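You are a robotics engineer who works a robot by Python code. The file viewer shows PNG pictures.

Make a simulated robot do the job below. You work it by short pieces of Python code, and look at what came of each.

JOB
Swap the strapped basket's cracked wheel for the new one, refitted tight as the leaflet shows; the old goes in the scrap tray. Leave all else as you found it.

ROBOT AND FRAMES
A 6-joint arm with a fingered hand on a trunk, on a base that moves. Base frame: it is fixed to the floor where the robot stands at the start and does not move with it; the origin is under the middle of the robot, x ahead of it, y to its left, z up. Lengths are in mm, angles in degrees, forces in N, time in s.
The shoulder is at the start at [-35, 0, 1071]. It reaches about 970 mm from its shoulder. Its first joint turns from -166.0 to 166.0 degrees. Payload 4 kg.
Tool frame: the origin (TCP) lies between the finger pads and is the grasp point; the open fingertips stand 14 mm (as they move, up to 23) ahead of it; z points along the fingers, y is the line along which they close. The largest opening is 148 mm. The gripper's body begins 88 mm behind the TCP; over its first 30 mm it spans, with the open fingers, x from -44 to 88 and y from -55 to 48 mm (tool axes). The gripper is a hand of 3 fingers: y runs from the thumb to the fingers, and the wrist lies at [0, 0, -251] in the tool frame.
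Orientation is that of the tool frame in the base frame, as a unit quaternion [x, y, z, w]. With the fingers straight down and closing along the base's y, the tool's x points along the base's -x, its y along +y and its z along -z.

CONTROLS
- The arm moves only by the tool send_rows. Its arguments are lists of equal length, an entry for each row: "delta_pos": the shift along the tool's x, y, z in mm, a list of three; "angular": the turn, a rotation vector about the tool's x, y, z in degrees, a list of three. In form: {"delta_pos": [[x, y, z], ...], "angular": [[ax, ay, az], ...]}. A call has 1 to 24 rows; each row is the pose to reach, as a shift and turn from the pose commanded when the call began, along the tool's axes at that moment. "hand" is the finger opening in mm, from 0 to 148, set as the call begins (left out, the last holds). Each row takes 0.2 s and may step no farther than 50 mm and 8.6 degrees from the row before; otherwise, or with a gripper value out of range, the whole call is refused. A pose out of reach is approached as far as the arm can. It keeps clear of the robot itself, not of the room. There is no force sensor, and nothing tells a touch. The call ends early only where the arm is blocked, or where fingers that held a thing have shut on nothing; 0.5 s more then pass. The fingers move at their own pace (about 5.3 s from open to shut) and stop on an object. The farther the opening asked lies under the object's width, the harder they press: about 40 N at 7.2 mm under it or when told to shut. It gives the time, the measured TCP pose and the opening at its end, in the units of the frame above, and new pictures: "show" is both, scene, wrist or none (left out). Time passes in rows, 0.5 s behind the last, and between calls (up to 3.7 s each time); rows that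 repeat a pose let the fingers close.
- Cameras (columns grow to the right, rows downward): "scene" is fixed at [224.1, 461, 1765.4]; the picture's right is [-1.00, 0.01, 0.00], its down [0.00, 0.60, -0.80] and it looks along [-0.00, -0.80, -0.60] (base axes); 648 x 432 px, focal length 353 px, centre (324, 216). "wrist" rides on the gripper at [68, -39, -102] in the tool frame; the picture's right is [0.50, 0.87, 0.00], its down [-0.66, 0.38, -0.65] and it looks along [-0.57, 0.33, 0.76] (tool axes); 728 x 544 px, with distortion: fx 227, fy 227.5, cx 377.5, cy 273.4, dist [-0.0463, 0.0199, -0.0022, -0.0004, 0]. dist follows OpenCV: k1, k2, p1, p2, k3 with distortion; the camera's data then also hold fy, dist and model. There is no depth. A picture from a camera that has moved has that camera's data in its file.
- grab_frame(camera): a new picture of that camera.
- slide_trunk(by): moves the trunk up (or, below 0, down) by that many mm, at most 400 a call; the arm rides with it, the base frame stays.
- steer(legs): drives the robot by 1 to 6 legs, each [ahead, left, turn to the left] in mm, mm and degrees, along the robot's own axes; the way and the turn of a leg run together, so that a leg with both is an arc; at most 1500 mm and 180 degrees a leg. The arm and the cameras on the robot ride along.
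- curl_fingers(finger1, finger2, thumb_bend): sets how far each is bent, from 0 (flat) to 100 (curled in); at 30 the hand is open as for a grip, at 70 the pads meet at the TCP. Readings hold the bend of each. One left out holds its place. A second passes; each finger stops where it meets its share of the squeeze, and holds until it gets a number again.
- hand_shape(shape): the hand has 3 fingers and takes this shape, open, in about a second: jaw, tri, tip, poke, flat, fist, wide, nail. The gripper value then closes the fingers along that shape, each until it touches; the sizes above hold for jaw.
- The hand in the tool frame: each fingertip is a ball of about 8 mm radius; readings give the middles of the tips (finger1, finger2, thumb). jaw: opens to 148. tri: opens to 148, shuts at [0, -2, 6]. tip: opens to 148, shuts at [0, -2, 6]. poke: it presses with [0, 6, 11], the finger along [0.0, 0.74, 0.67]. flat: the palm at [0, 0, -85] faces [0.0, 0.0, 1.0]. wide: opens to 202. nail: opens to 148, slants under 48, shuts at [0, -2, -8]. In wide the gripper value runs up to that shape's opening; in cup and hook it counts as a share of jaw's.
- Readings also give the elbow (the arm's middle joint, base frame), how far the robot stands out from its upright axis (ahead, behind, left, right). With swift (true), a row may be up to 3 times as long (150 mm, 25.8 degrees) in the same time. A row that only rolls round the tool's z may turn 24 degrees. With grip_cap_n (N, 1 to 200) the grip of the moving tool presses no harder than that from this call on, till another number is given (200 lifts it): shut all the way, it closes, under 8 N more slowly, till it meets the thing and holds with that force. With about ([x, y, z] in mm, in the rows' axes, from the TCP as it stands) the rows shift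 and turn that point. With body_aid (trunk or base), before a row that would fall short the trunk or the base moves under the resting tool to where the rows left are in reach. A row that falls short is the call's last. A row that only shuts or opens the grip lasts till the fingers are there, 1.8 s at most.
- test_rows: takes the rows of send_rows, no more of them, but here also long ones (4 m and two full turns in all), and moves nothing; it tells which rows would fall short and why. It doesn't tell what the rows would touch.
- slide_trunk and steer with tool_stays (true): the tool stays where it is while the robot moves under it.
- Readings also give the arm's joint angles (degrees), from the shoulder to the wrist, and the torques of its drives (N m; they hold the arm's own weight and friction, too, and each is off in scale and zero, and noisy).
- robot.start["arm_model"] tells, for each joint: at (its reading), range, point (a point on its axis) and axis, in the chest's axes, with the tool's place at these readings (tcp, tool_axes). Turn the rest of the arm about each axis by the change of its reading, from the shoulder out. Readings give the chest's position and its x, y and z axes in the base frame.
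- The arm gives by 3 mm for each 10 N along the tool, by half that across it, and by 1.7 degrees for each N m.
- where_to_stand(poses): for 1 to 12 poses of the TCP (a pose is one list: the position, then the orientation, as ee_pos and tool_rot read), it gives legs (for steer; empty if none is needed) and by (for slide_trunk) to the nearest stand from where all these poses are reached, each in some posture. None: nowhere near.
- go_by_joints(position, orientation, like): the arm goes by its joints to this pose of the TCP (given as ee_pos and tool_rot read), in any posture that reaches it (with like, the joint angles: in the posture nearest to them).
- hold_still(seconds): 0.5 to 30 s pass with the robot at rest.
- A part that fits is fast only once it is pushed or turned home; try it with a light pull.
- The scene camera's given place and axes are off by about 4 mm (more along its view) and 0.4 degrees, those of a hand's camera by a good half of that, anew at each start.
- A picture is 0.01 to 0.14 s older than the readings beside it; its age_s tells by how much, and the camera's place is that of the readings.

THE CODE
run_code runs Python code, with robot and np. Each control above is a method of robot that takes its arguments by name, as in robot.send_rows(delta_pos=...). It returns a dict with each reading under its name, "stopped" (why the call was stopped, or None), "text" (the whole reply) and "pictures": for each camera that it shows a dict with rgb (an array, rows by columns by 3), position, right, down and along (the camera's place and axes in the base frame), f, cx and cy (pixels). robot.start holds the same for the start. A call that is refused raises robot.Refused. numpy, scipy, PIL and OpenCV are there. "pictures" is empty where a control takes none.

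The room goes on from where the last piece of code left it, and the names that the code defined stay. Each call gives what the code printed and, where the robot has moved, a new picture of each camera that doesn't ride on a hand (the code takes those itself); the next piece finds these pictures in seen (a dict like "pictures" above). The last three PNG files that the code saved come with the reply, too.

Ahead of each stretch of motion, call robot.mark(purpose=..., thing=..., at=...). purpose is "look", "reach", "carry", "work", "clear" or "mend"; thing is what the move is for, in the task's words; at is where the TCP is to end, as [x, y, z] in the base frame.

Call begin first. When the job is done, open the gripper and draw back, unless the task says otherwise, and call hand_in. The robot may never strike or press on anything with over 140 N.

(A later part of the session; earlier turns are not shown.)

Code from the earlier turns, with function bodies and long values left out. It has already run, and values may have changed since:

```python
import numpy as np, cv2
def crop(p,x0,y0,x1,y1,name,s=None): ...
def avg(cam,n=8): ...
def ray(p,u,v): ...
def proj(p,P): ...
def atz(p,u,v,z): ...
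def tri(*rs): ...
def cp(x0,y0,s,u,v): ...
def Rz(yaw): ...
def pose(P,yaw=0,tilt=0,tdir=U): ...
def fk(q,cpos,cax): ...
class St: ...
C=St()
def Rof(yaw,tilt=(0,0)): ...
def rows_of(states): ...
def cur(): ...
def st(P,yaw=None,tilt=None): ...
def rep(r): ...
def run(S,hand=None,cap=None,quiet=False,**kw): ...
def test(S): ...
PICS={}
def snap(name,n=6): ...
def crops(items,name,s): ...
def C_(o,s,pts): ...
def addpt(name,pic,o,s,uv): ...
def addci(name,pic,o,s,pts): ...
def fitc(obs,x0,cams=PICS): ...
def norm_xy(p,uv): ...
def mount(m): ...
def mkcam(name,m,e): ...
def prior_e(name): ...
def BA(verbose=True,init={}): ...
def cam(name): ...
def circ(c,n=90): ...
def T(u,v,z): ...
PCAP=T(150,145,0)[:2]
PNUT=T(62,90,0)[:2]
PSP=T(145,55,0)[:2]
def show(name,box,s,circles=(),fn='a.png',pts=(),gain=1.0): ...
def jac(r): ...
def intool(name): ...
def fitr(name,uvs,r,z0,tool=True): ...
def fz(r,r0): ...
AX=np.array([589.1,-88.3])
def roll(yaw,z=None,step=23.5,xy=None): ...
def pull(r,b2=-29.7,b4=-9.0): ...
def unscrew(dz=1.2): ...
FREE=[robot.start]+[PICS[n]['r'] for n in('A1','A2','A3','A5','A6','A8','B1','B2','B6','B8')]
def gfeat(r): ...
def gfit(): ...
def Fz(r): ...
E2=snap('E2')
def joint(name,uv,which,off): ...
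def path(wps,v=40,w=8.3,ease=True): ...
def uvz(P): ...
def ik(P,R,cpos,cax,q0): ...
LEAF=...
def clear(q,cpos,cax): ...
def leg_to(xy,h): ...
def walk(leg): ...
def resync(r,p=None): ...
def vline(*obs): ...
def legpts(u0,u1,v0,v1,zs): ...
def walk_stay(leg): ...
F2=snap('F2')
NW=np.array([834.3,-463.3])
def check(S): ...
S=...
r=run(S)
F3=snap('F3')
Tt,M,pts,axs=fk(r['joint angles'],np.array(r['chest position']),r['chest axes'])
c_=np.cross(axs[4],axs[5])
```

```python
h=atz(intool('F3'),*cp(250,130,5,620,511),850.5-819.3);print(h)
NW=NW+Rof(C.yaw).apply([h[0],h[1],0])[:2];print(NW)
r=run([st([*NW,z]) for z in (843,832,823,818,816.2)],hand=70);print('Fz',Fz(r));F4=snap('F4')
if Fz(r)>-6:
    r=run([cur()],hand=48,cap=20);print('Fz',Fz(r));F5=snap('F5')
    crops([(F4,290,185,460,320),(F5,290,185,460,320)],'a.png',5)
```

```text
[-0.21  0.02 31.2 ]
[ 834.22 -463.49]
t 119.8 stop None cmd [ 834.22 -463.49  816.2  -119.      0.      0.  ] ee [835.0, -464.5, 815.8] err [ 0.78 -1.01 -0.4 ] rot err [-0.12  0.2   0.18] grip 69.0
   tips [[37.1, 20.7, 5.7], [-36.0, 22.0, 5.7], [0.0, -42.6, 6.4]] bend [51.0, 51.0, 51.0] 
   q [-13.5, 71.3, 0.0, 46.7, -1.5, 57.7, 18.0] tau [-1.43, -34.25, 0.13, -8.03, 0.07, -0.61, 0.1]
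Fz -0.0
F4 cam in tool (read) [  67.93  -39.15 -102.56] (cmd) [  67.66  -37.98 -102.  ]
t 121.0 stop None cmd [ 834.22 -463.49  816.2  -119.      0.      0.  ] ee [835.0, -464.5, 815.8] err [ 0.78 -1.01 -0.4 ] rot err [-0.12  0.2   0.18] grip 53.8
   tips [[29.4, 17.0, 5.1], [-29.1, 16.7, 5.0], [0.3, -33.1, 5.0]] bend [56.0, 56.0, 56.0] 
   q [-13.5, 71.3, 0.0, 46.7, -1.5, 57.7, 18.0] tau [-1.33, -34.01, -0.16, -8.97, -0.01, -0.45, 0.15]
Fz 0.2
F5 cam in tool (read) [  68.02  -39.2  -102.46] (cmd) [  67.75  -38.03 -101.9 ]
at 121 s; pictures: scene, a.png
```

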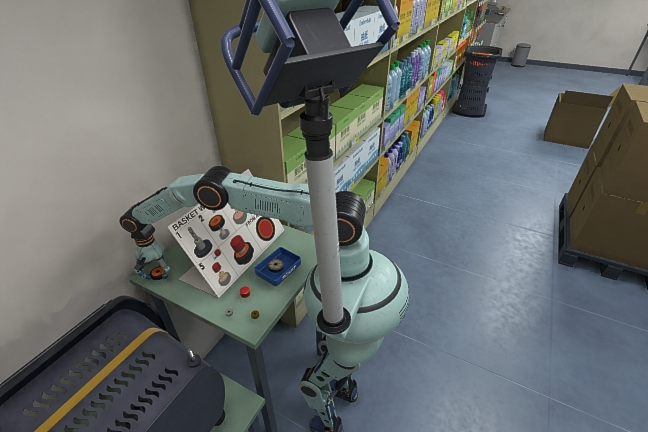

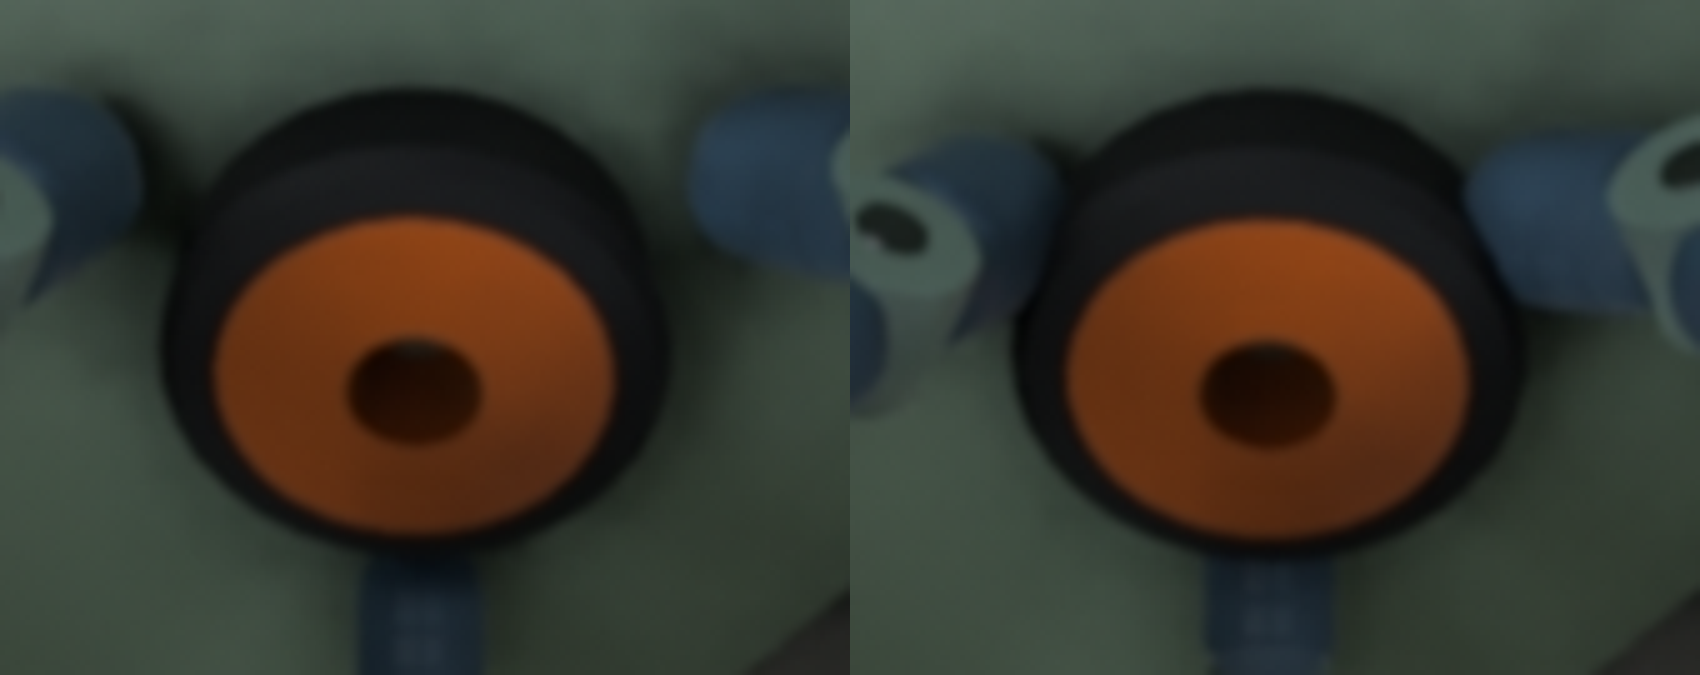

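```python
robot.mark(purpose='carry',thing='new wheel: onto the axle',at=[*AX,868])
hd=np.radians(C.r['robot x, y, heading'][2]);fw=np.array([np.cos(hd),np.sin(hd)])
cpos=np.array(C.r['chest position']);cax=np.array(C.r['chest axes'])
for b in (0,145):
    for n,P in dict(nut=[*PNUT,815],cap=[*PCAP,815],sp=[*PSP,815],ax=[*AX,890]).items(): print(b,n,ik(np.array(P),Rof(-119),cpos-np.r_[fw*b,0],cax,[-40,30,0,100,0,40,40]))
S=path([st([*NW,850]),st([*NW,885]),st(T(474,-5,940)),st(T(400,-85,965)),st([*(AX+fw*145),950])],v=[20,28,35,40,40])
check(S)
r=run(S);F6=snap('F6')
crops([(F5,290,185,460,320),(F6,290,185,460,320)],'a.png',5)
```

```text
0 nut (array([-34.3 ,  38.92,   0.  , 142.76,  25.19,  -6.  ,  13.09]), np.float64(2.8890690166930635e-12))
0 cap (array([-17.73,  39.08,   0.  , 134.5 , -33.22,   2.51,  54.81]), np.float64(3.126388037344441e-12))
0 sp (array([-30.74,  40.82,   0.  , 127.61, -16.81,   8.02,  51.25]), np.float64(1.0624034985085018e-09))
0 ax (array([-54.29,  39.05,   0.  , 107.49,  -7.15,  31.01,  64.28]), np.float64(4.996003610813204e-13))
145 nut (array([-23.1 ,  42.41,   0.  , 120.22,  -7.73,  13.31,  34.5 ]), np.float64(1.978150976356119e-11))
145 cap (array([-12.48,  46.  ,   0.  , 107.96,  -2.65,  21.64,  18.84]), np.float64(9.595169103704393e-11))
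145 sp (array([-22.4 ,  48.39,   0.  , 101.86,  -3.99,  25.61,  29.87]), np.float64(2.942091015256665e-12))
145 ax (array([-42.69,  48.53,   0.  ,  84.61,  -4.45,  43.62,  49.77]), np.float64(5.551115123125784e-13))
[491.  66. 826.] [-13.  70.   0.  48.  -1.  58.  18.] 0.0 forearm 38 hand 89 wrist 74
[491.  66. 847.] [-13.  68.   0.  49.  -1.  59.  18.] 0.0 forearm 54 hand 79 wrist 74
[491.  66. 874.] [-14.  65.   0.  50.  -1.  61.  18.] 0.0 forearm 74 hand 66 wrist 74
[490.  58. 902.] [-14.  63.   0.  50.  -1.  63.  19.] 0.0 forearm 97 hand 53 wrist 74
[486.  31. 922.] [-17.  62.   0.  47.  -1.  66.  21.] 0.0 forearm 113 hand 50 wrist 78
[476.  -0. 938.] [-19.  62.   0.  46.  -2.  68.  24.] 0.0 forearm 126 hand 56 wrist 85
[457. -30. 951.] [-22.  59.   0.  49.  -2.  68.  27.] 0.0 forearm 140 hand 62 wrist 93
[430. -57. 960.] [-25.  56.   0.  53.  -2.  66.  30.] 0.0 forearm 157 hand 72 wrist 105
[401. -84. 965.] [-29.  54.   0.  58.  -2.  64.  34.] 0.0 forearm 174 hand 88 wrist 122
[ 369. -107.  965.] [-32.  51.   0.  63.  -3.  62.  37.] 0.0 forearm 191 hand 107 wrist 140
[ 334. -125.  964.] [-35.  49.   0.  69.  -3.  58.  41.] 0.0 forearm 209 hand 126 wrist 160
[ 297. -139.  960.] [-38.  46.   0.  75.  -3.  55.  44.] 0.0 forearm 227 hand 142 wrist 181
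[ 259. -150.  954.] [-41.  44.   0.  81.  -4.  51.  48.] 0.0 forearm 245 hand 154 wrist 203
[ 240. -153.  950.] [-43.  43.   0.  84.  -4.  50.  49.] 0.0 forearm 254 hand 161 wrist 213
t 124.2 stop None cmd [ 720.41 -149.81  950.   -119.      0.      0.  ] ee [720.2, -151.2, 948.7] err [-0.21 -1.39 -1.3 ] rot err [-0.16  0.04  0.18] grip 53.5
   tips [[29.4, 17.0, 5.1], [-29.1, 16.7, 5.0], [0.3, -33.1, 5.0]] bend [56.0, 56.0, 56.0] 
   q [-43.1, 42.9, 0.0, 84.2, -4.3, 49.7, 49.6] tau [-1.42, -27.81, 0.09, -8.17, 0.04, -0.32, 0.13]
F6 cam in tool (read) [  68.06  -38.56 -103.11] (cmd) [  66.9   -38.35 -101.6 ]
at 124 s; pictures: scene, a.png
```

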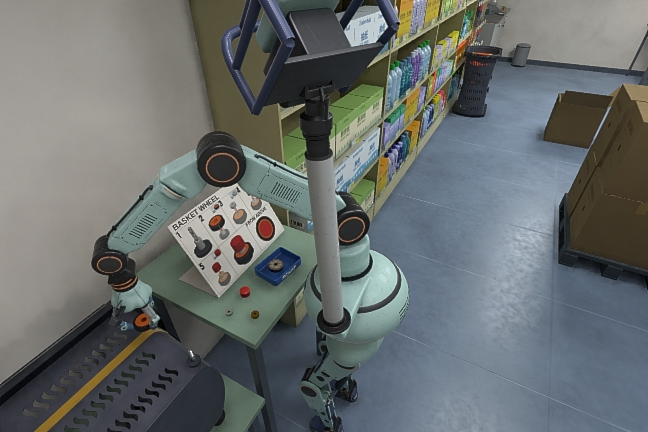

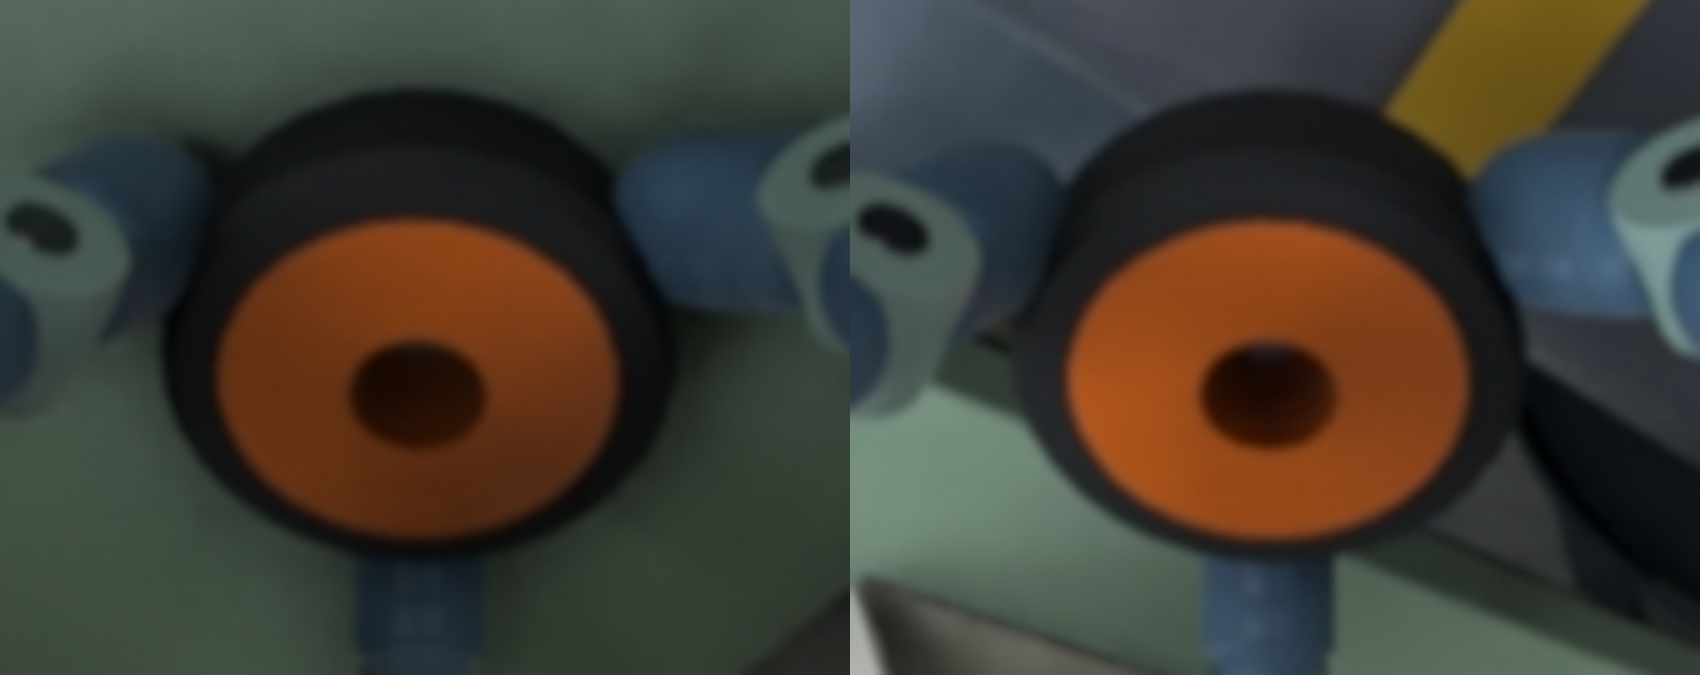

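```python
walk([-145.0,0.0,0.0]);G1=snap('G1');resync(C.r,G1)
show('G1',(290,140,460,320),6,[np.r_[AX,853,20],np.r_[AX,853,7],np.r_[AX,871.6,7],np.r_[AX,900,3]],gain=2.0)
show('G1',(0,0,728,544),2,pts=[C.pts[k] for k in ('lf','lb','tw','tc','low')],fn='b.png')
```

```text
time_s: 125.9
ee_pos: [589.2, -88.8, 947.7]
tool_rot: [0.861, 0.509, 0.001, 0.0]
grip_width: 53.7
shape: jaw
bend: [56.0, 56.0, 56.0]
fingertips: [[29.4, 17.0, 5.1], [-29.1, 16.7, 5.0], [0.3, -33.1, 5.0]]
joint angles: [-43.0, 43.0, 0.0, 84.3, -4.1, 49.5, 49.4]
joint torques: [-1.99, -28.57, -0.32, -8.79, -0.14, -0.31, 0.21]
elbow: [319.1, -187.8, 1395.2]
trunk travel left (down, up): [-311.0, 6.0]
robot x, y, heading: [41.9, -270.7, -25.1]
stands out: [479.0, 260.0, 493.0, 260.0]
chest position: [4.6, -251.0, 1165.0]
chest axes: [[0.9025, -0.4235, -0.0785], [0.4248, 0.9053, 0.0], [0.071, -0.0333, 0.9969]]
t 125.9 stop None cmd [ 589.41  -91.11  950.   -119.      0.      0.  ] ee [589.2, -88.8, 947.7] err [-0.21  2.31 -2.3 ] rot err [ 0.06 -0.1   0.18] grip 53.7
   tips [[29.4, 17.0, 5.1], [-29.1, 16.7, 5.0], [0.3, -33.1, 5.0]] bend [56.0, 56.0, 56.0] 
   q [-43.0, 43.0, 0.0, 84.3, -4.1, 49.5, 49.4] tau [-1.99, -28.57, -0.32, -8.79, -0.14, -0.31, 0.21]
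stand [-295.64  280.17    0.  ]
G1 cam in tool (read) [  67.19  -39.5  -104.32] (cmd) [  68.8   -41.12 -102.1 ]
pose estimates [[588.51 -87.4  947.2 ]
 [589.2  -88.8  947.7 ]
 [588.3  -89.46 950.08]] [array([-0.05,  0.  ,  0.04]), array([ 0.06, -0.1 ,  0.18]), array([ 0.01, -0.05,  0.07])]
now [ 588.67  -88.55  948.33 -118.9     0.01   -0.05]
a.png G1 (290, 140, 460, 320) 6
b.png G1 (0, 0, 728, 544) 2
at 126 s; pictures: scene, a.png, b.png
```

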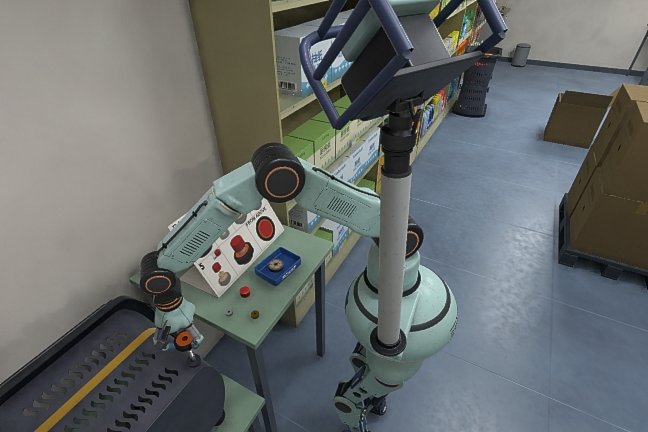

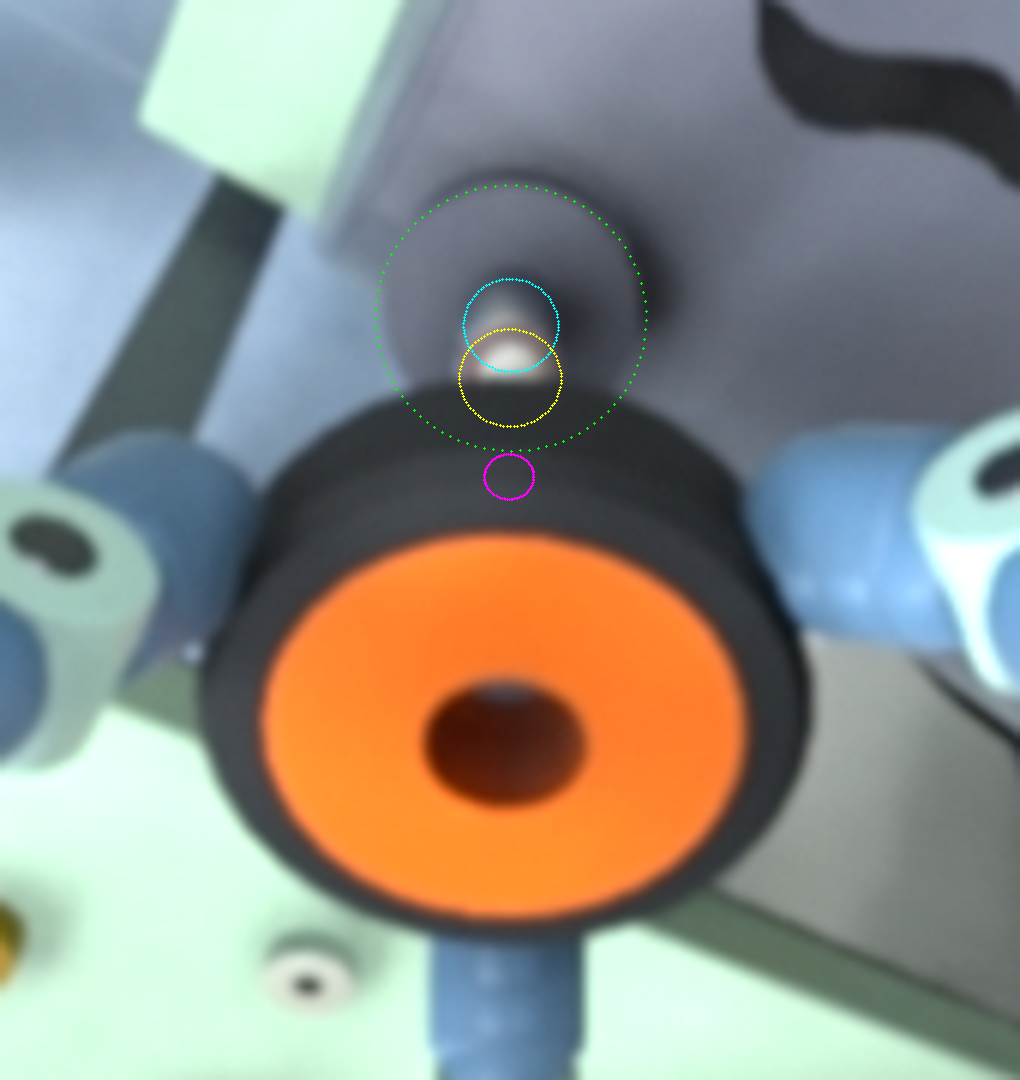

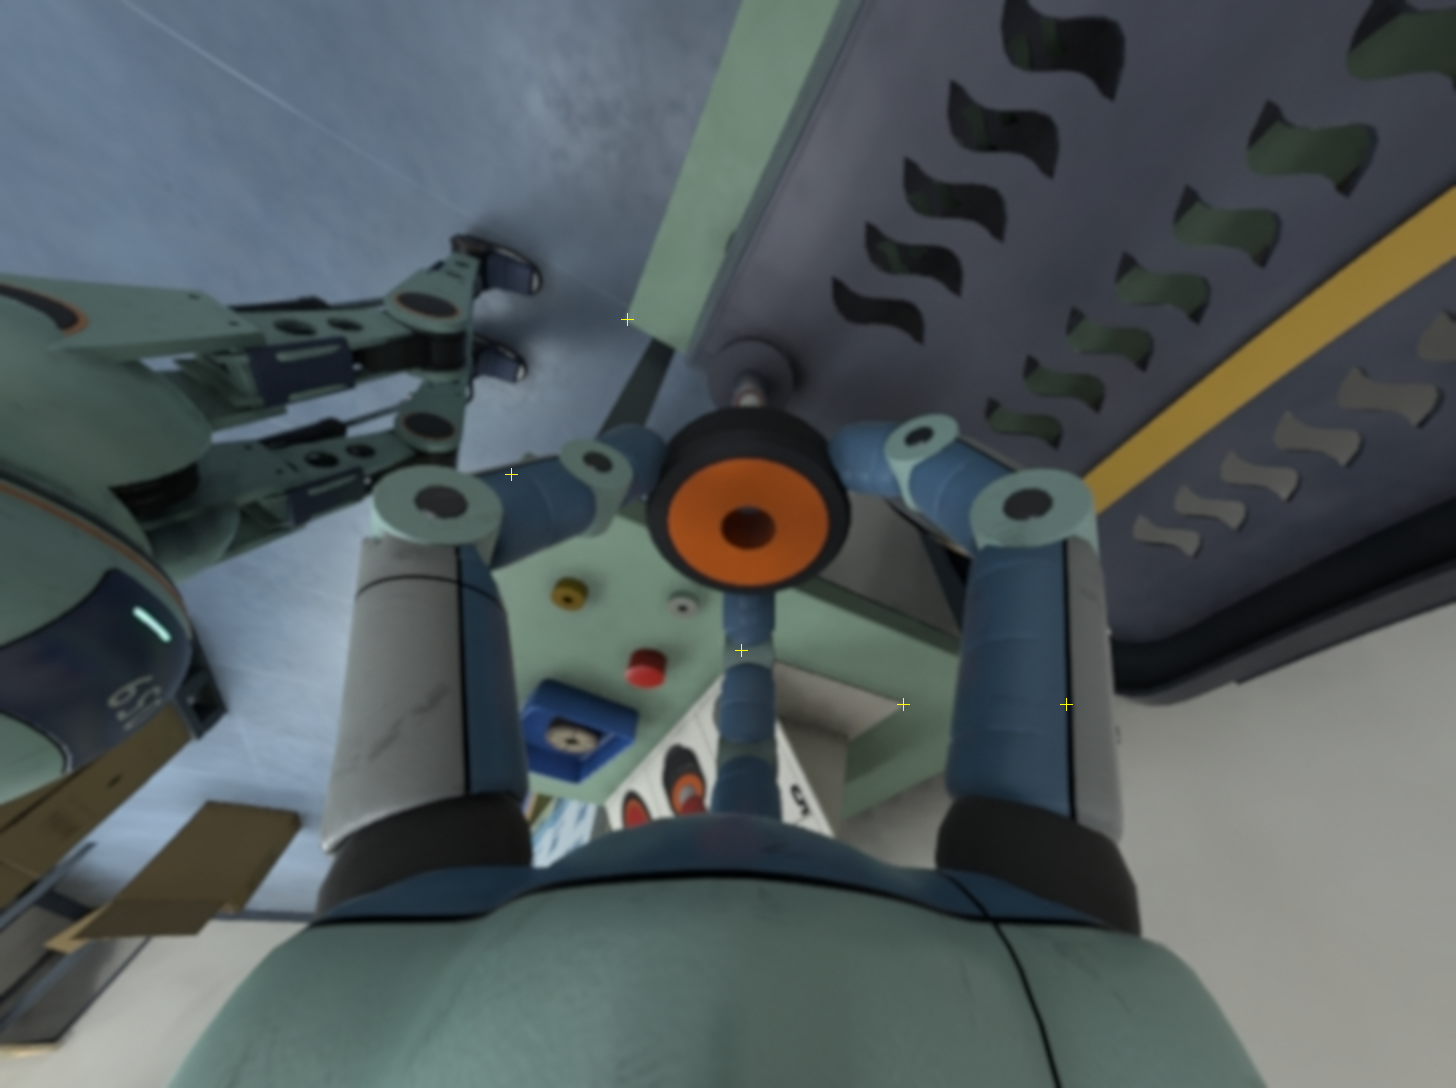

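```python
r=run(path([st([*AX,925],tilt=(0,0)),st([*AX,893],tilt=(0,0))],v=[14,8]));print('Fz',Fz(r));G2=snap('G2')
show('G2',(325,220,425,300),12,[np.r_[AX,900,3],np.r_[AX,898.5,4]],gain=1.8)
```

```text
t 127.6 stop None cmd [ 589.1  -88.3  893.  -118.9    0.     0. ] ee [589.1, -88.7, 893.1] err [ 0.  -0.4  0.1] rot err [-0.1  -0.06  0.08] grip 53.3
   tips [[28.4, 18.5, 4.8], [-29.0, 18.0, 5.1], [-0.2, -31.9, 4.7]] bend [56.0, 56.0, 56.0] 
   q [-42.7, 48.4, 0.0, 84.5, -4.5, 44.0, 49.7] tau [-2.48, -29.61, 0.15, -7.11, -0.05, -0.55, 0.2]
Fz 1.0
G2 cam in tool (read) [  67.09  -39.3  -101.84] (cmd) [  66.78  -39.38 -101.8 ]
a.png G2 (325, 220, 425, 300) 12
at 128 s; pictures: scene, a.png
```

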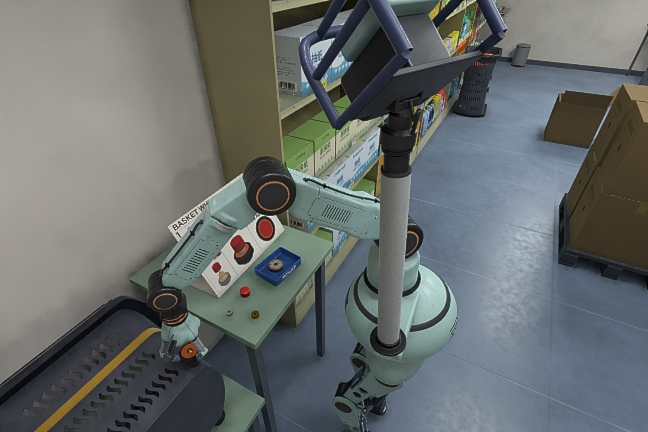

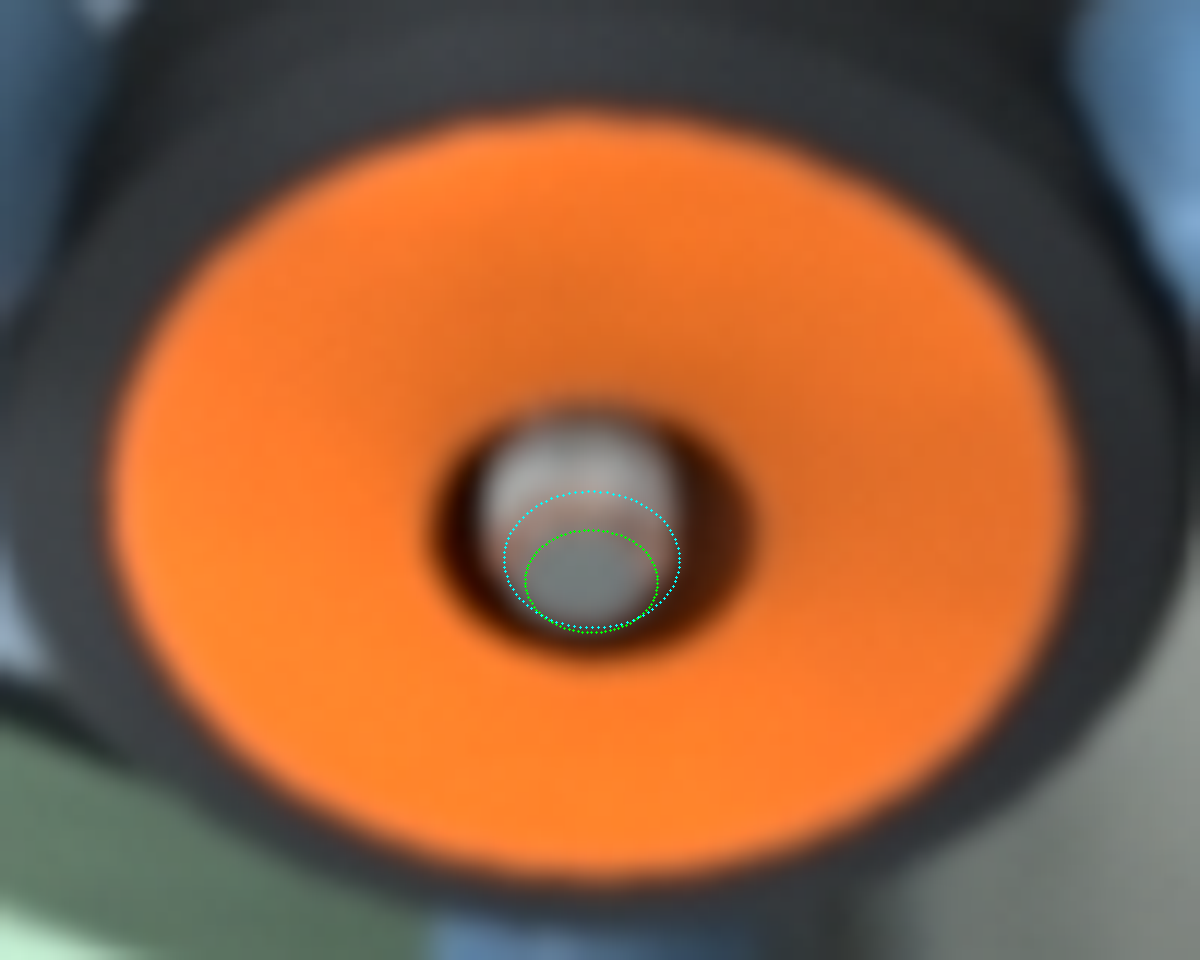

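```python
g=intool('G2')
hub=fitr('G2',C_((325,220),12,[(108,490),(190,275),(350,160),(590,110),(830,160),(990,285),(1078,500),(1010,690),(850,825),(590,882),(340,820),(180,690)]),22.2,-3);print('hub',hub)
bore=atz(g,*cp(325,220,12,594,538),-3.4);stud=atz(g,*cp(325,220,12,581,578),-7.0);print(bore,stud)
d=Rof(C.yaw).apply(np.r_[(stud-bore)[:2],0])[:2];print(d)
AXW=AX+d;FREE+= [G1['r'],G2['r'],F6['r'],F3['r'],F2['r']];gfit()
r=run([st([*AXW,z]) for z in (891.5,889,886.5,884.5,882.5)]);print('Fz',Fz(r))
if Fz(r)>-5:
    r=run([st([*AXW,z]) for z in (879,874.5,871,868.5,867)]);print('Fz',Fz(r))
G3=snap('G3')
crops([(E2,310,195,440,320),(G3,310,195,440,320)],'a.png',7)
```

```text
hub (array([ 0.71,  0.18, -4.88]), array([-0.1,  0.1,  0.1,  0.1,  0.1, -0.2, -0. , -0.2,  0.2,  0.2, -0.1,
       -0.2]))
[-0.21  0.73 -3.4 ] [-0.   -0.04 -7.  ]
[-0.57  0.55]
t 128.8 stop None cmd [ 588.53  -87.75  882.5  -118.9     0.      0.  ] ee [588.7, -88.2, 885.5] err [ 0.17 -0.45  3.  ] rot err [ 0.02 -0.26  0.08] grip 53.6
   tips [[28.4, 18.5, 4.8], [-29.0, 18.0, 5.1], [-0.2, -31.9, 4.7]] bend [56.0, 56.0, 56.0] 
   q [-42.7, 49.2, 0.0, 84.4, -4.5, 43.2, 49.7] tau [-2.14, -24.31, 0.0, -5.51, 0.07, -0.86, 0.11]
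Fz -8.2
G3 cam in tool (read) [  67.08  -39.13 -102.29] (cmd) [  66.46  -39.24 -105.3 ]
at 129 s; pictures: scene, a.png
```

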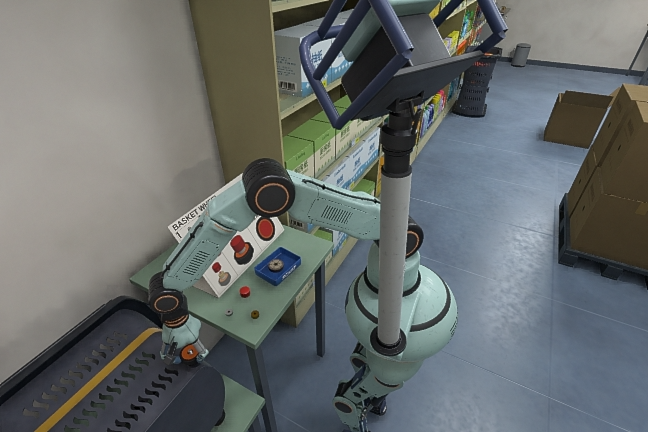

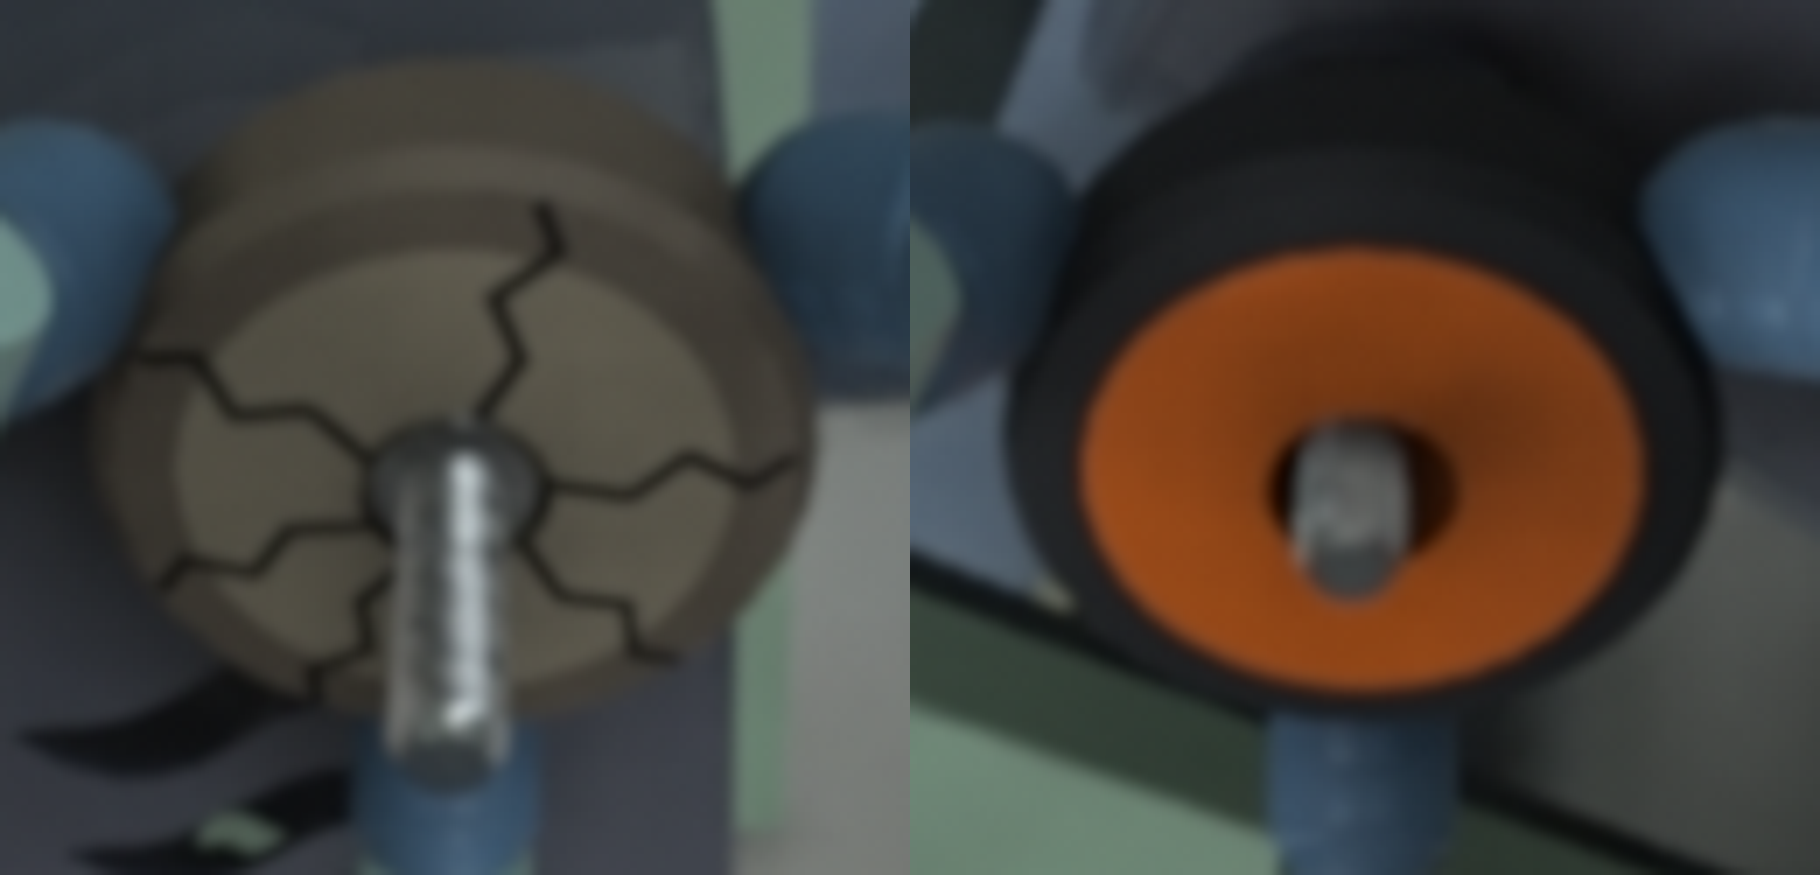

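```python
PICS['G3']['rgb']=avg('wrist',12)['rgb']
crops([(G2,352,245,398,290),(G3,352,245,398,290)],'a.png',20)
crop(E2,352,245,398,315,'b.png',16)
for n in('G1','G2','G3'): prior_e(n);print(n,*PICS[n]['e123'],sep='\n   ')
```

```text
b.png origin 352 245 scale 16
G1
   [-0.37 -0.9   1.76  0.01 -0.   -0.03]
   [ 0.53 -0.25 -0.63  0.05 -0.05  0.08]
   [-0.16  1.15 -1.13 -0.06  0.05 -0.05]
G2
   [-1.04 -0.95 -0.22  0.02  0.06 -0.14]
   [ 0.   -0.4   0.1  -0.1  -0.06  0.08]
   [-0.77  0.37 -2.12 -0.09  0.12 -0.08]
G3
   [-0.53 -1.39  3.35 -0.04 -0.16 -0.03]
   [ 0.17 -0.45  3.    0.02 -0.26  0.08]
   [-0.31  0.35  1.2  -0.02  0.   -0.04]
at 129 s; pictures: a.png, b.png
```

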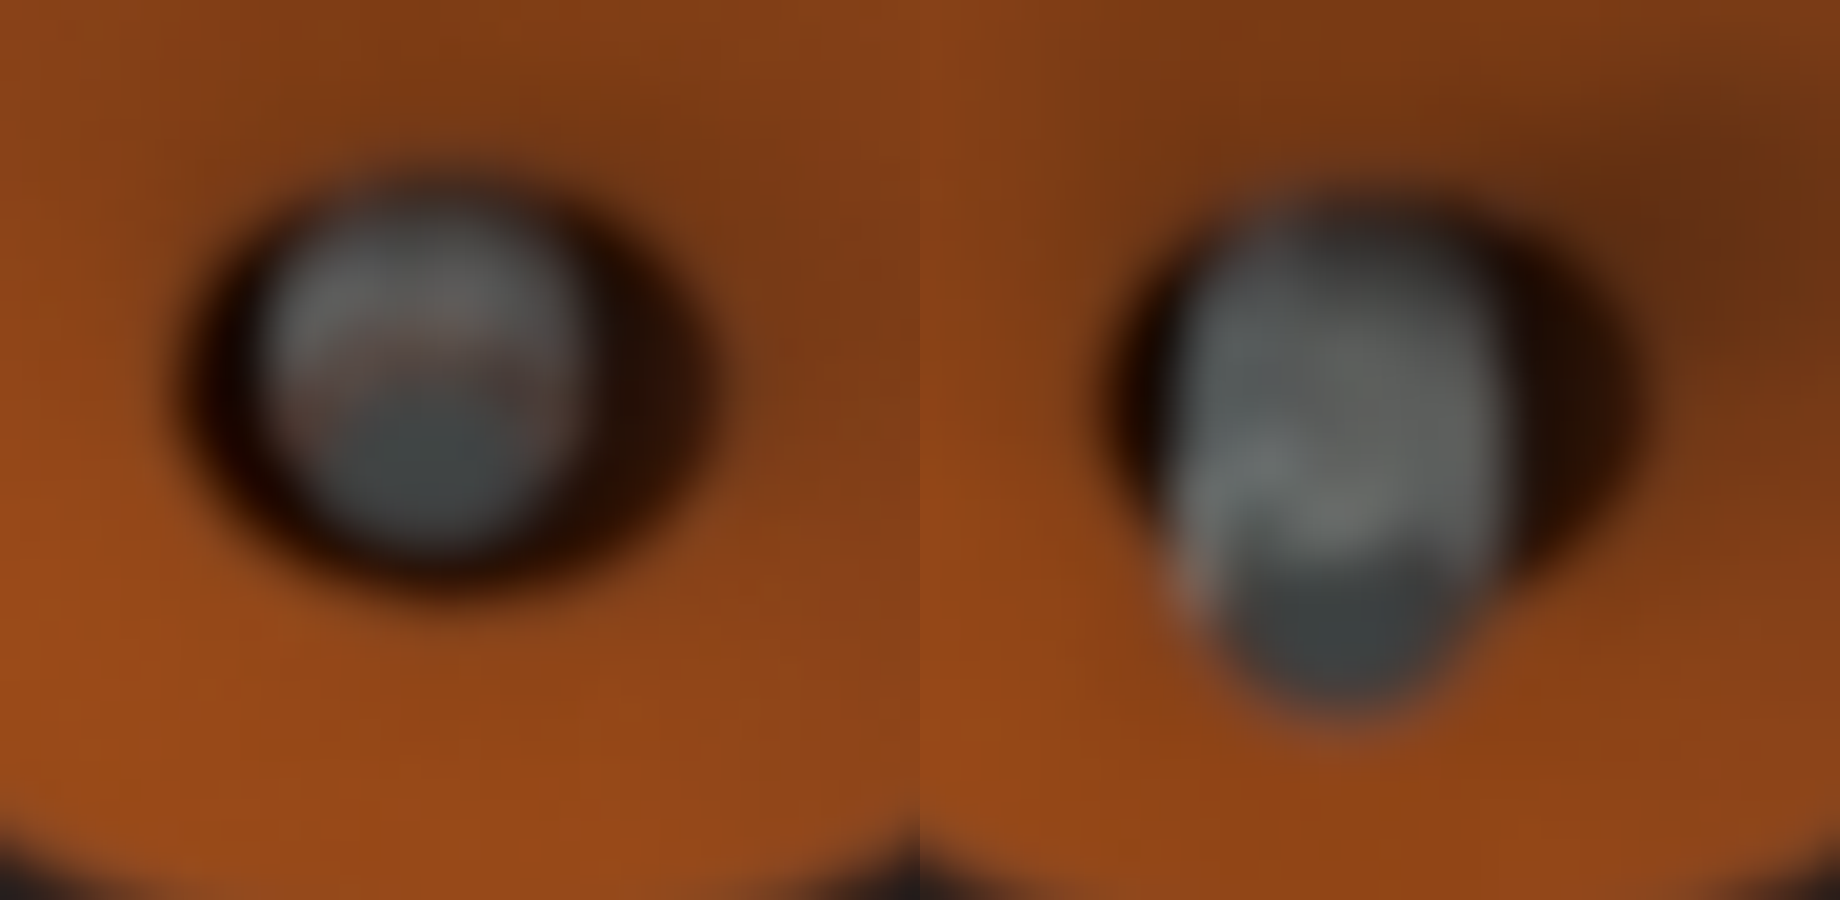

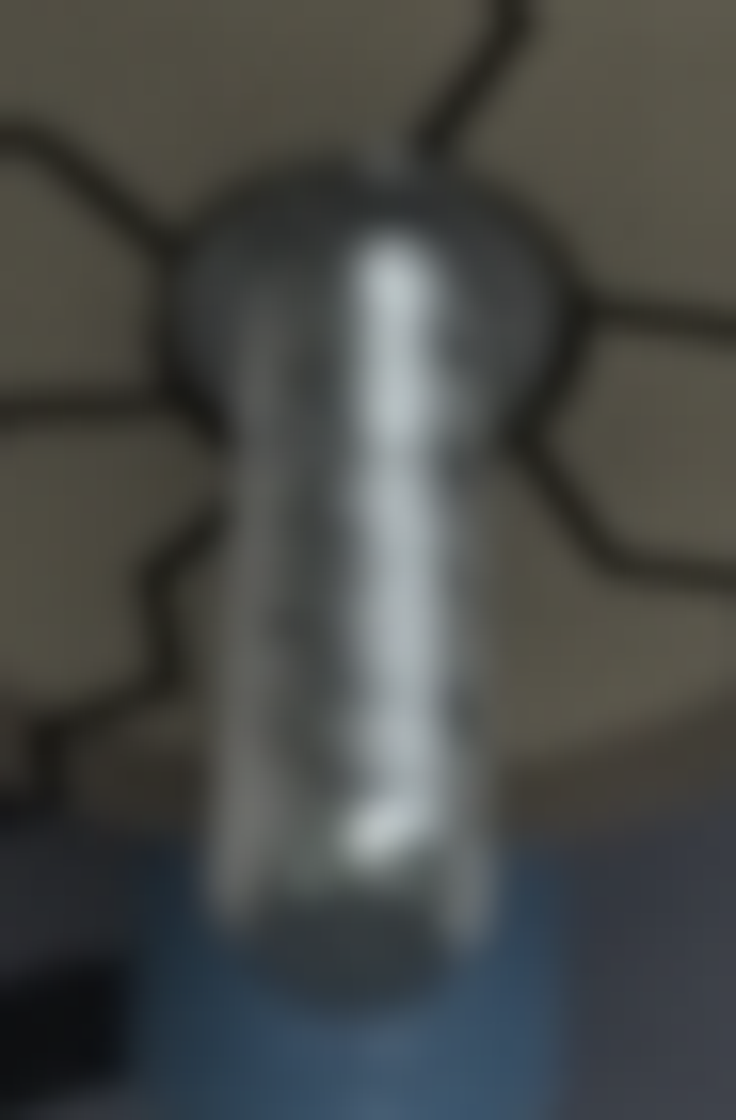

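```python
g=intool('G3');RT=np.array([.5,.866,0]);DN=np.array([-.866,.5,0])
for zb in(-3.5,-4.5):
    sh=atz(g,*cp(352,245,16,364,322),zb);tp=tri(ray(g,*cp(352,245,16,350,953)),(sh,np.array([0,0,1.])))
    L=sh[2]-tp[0][2];print('stud length',L,tp[1])
    bore=atz(g,*cp(352,245,20,453.5,402),zb)
    for th in(17,18,19):
        s_=atz(g,*cp(352,245,20,420,638),zb-(L-th));print(zb,th,'right,down',(s_-bore)@RT,(s_-bore)@DN)
# wheel thickness from the far bottom edge of the bore, seen through the hole on the table
f=intool('F3');b=atz(f,*cp(250,130,5,620,511),31.2);print('thick',tri(ray(f,*cp(250,130,5,622,497)),(b+DN*7.5,np.array([0,0,1.])))[0][2]-31.2,'bore r',(atz(f,*cp(250,130,5,676,511),31.2)-atz(f,*cp(250,130,5,564,511),31.2))@RT/2)
```

```text
stud length 29.06838705231179 [0.1, 0.1]
-3.5 17 right,down -0.7624219382748251 -1.9472743338190306
-3.5 18 right,down -0.783208302793651 -1.055217920658194
-3.5 19 right,down -0.8039946673124768 -0.16316150749735706
stud length 28.774768226104612 [0.1, 0.1]
-4.5 17 right,down -0.7582900998207123 -1.774424224757735
-4.5 18 right,down -0.7790764643395381 -0.8823678115968984
-4.5 19 right,down -0.7998628288583641 0.00968860156393847
thick 16.752685086846004 bore r 7.5423817602808745
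at 129 s; pictures: none, as the robot has not moved
```

```python
def tshift(right,down): return Rof(C.yaw).apply(RT*right+DN*down)[:2]
AXW2=AXW+tshift(-0.75,-0.85);print(AXW2)
r=run([st([*((AXW+AXW2)/2),885]),st([*AXW2,885.6]),st([*AXW2,884.8]),st([*AXW2,883.2]),st([*AXW2,882])]);print('Fz',Fz(r))
if Fz(r)>-4:
    r=run([st([*AXW2,z]) for z in (879,874.5,871,868.5,867)]);print('Fz',Fz(r))
G4=snap('G4')
crops([(E2,310,195,440,320),(G4,310,195,440,320)],'a.png',7)
```

```text
[587.76 -86.91]
t 130.2 stop None cmd [ 587.76  -86.91  882.   -118.9     0.      0.  ] ee [586.8, -87.1, 881.9] err [-0.96 -0.19 -0.1 ] rot err [ 0.06 -0.1   0.08] grip 53.2
   tips [[28.4, 18.5, 4.8], [-29.0, 18.0, 5.1], [-0.2, -31.9, 4.7]] bend [56.0, 56.0, 56.0] 
   q [-42.8, 49.4, 0.0, 84.6, -4.6, 42.8, 49.9] tau [-1.47, -29.25, 0.2, -7.37, -0.01, -0.5, 0.15]
Fz 0.1
t 131.4 stop None cmd [ 587.76  -86.91  867.   -118.9     0.      0.  ] ee [587.0, -87.4, 867.5] err [-0.76 -0.49  0.5 ] rot err [ 0.06 -0.1   0.08] grip 53.1
   tips [[28.4, 18.5, 4.8], [-29.0, 18.0, 5.1], [-0.2, -31.9, 4.7]] bend [56.0, 56.0, 56.0] 
   q [-42.8, 50.9, 0.0, 84.3, -4.7, 41.6, 50.0] tau [-1.69, -29.74, 0.19, -7.18, 0.0, -0.55, 0.12]
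Fz 0.4
G4 cam in tool (read) [  68.24  -38.83 -102.12] (cmd) [  67.21  -39.46 -102.7 ]
at 131 s; pictures: scene, a.png
```

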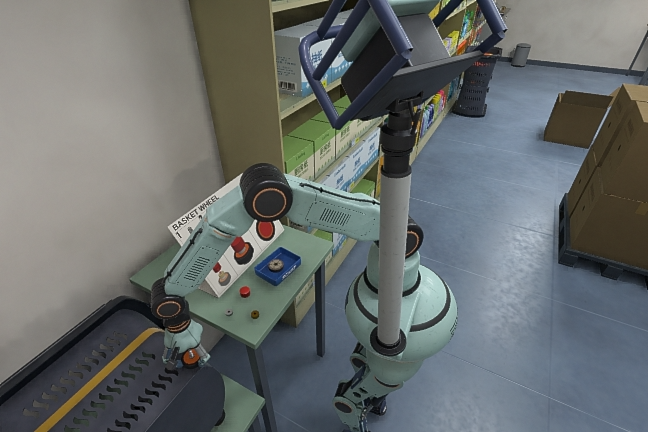

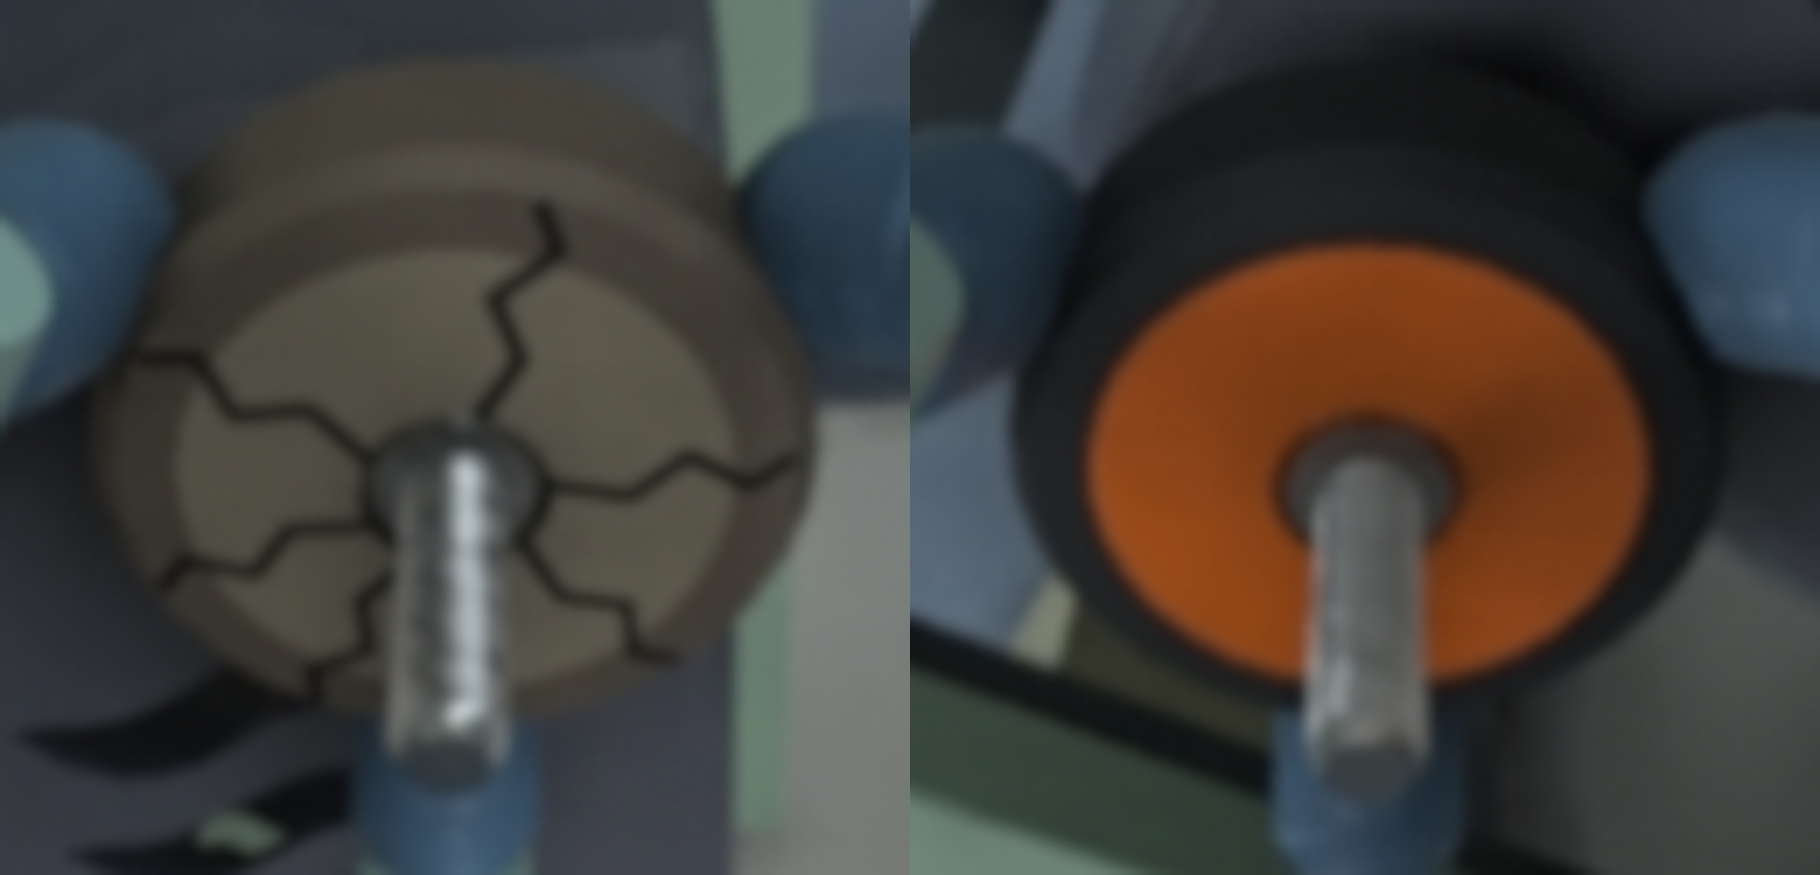

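```python
robot.mark(purpose='work',thing='new wheel: press it home',at=[*AXW2,865])
r=run([st([*AXW2,865.8]),st([*AXW2,864.8])]);print('Fz',Fz(r));G5=snap('G5')
AX2=np.array([588.2,-87.2])
robot.mark(purpose='clear',thing='new wheel',at=[*AX2,923])
r=run([st([*AXW2,866.5]),st([*AXW2,868]),st([*AXW2,874]),st([*AX2,890]),st([*AX2,910]),st([*AX2,923])],hand=68);G6=snap('G6');FREE.append(r)
SPP=fitr('D7',C_((290,150),7,[(453,555),(490,470),(585,436),(680,470),(716,555),(680,635),(585,670),(490,635)]),12.7,810,tool=False)[0];print(SPP)
SPP=atz(cam('D7'),*cp(290,150,7,584,559),809.8)[:2];print(SPP)
robot.mark(purpose='reach',thing='steel spacer on the table',at=[*SPP,814])
S=path([st([580,-122,925],-108),st([*(SPP+[4,14]),862],-66),st([*SPP,826],-60)],v=[30,40,18]);print(len(S))
r=run(S,hand=40);H1=snap('H1');FREE.append(r);gfit()
show('G6',(310,160,440,290),8,[np.r_[AX2,871.2,22.2],np.r_[AX2,871.6,7],np.r_[AX2,900,3]],gain=1.4)
show('H1',(310,175,440,305),8,[np.r_[SPP,809.8,12.7]],gain=1.4,fn='b.png')
```

```text
t 132.1 stop None cmd [ 587.76  -86.91  864.8  -118.9     0.      0.  ] ee [587.3, -88.0, 866.5] err [-0.46 -1.09  1.7 ] rot err [ 0.06 -0.1   0.08] grip 53.1
   tips [[28.4, 18.5, 4.8], [-29.0, 18.0, 5.1], [-0.2, -31.9, 4.7]] bend [56.0, 56.0, 56.0] 
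   q [-42.8, 51.1, 0.0, 84.1, -4.7, 41.6, 50.0] tau [-1.28, -27.79, 0.26, -7.46, -0.03, -0.76, 0.1]
Fz -2.3
G5 cam in tool (read) [  68.54  -39.11 -102.72] (cmd) [  67.13  -39.19 -104.5 ]
t 133.6 stop None cmd [ 588.2  -87.2  923.  -118.9    0.     0. ] ee [586.9, -87.2, 924.8] err [-1.3  0.   1.8] rot err [-0.04 -0.16  0.08] grip 68.9
   tips [[36.2, 21.6, 5.4], [-36.6, 21.4, 5.3], [0.0, -42.3, 5.1]] bend [52.0, 52.0, 51.0] 
   q [-43.0, 45.1, 0.0, 84.9, -4.3, 46.7, 49.6] tau [-1.78, -27.63, 0.47, -8.15, 0.04, -0.3, 0.14]
G6 cam in tool (read) [  67.17  -38.12 -101.56] (cmd) [  66.42  -39.64 -103.3 ]
[ 536.54 -287.55  812.3 ]
[ 537.47 -286.43]
10
t 136.0 stop None cmd [ 537.47 -286.43  826.    -60.      0.      0.  ] ee [537.4, -286.5, 826.5] err [-0.07 -0.07  0.5 ] rot err [0.06 0.1  0.1 ] grip 41.4
   tips [[24.0, 14.0, 5.9], [-23.6, 13.5, 5.8], [0.7, -27.9, 6.1]] bend [59.0, 59.0, 59.0] 
   q [-22.4, 47.1, 0.0, 101.9, -3.8, 26.9, -29.5] tau [-1.01, -25.91, 0.0, -4.97, 0.08, -0.48, 0.14]
H1 cam in tool (read) [  67.36  -38.83 -102.74] (cmd) [  67.09  -38.94 -103.4 ]
a.png G6 (310, 160, 440, 290) 8
b.png H1 (310, 175, 440, 305) 8
at 136 s; pictures: scene, a.png, b.png
```

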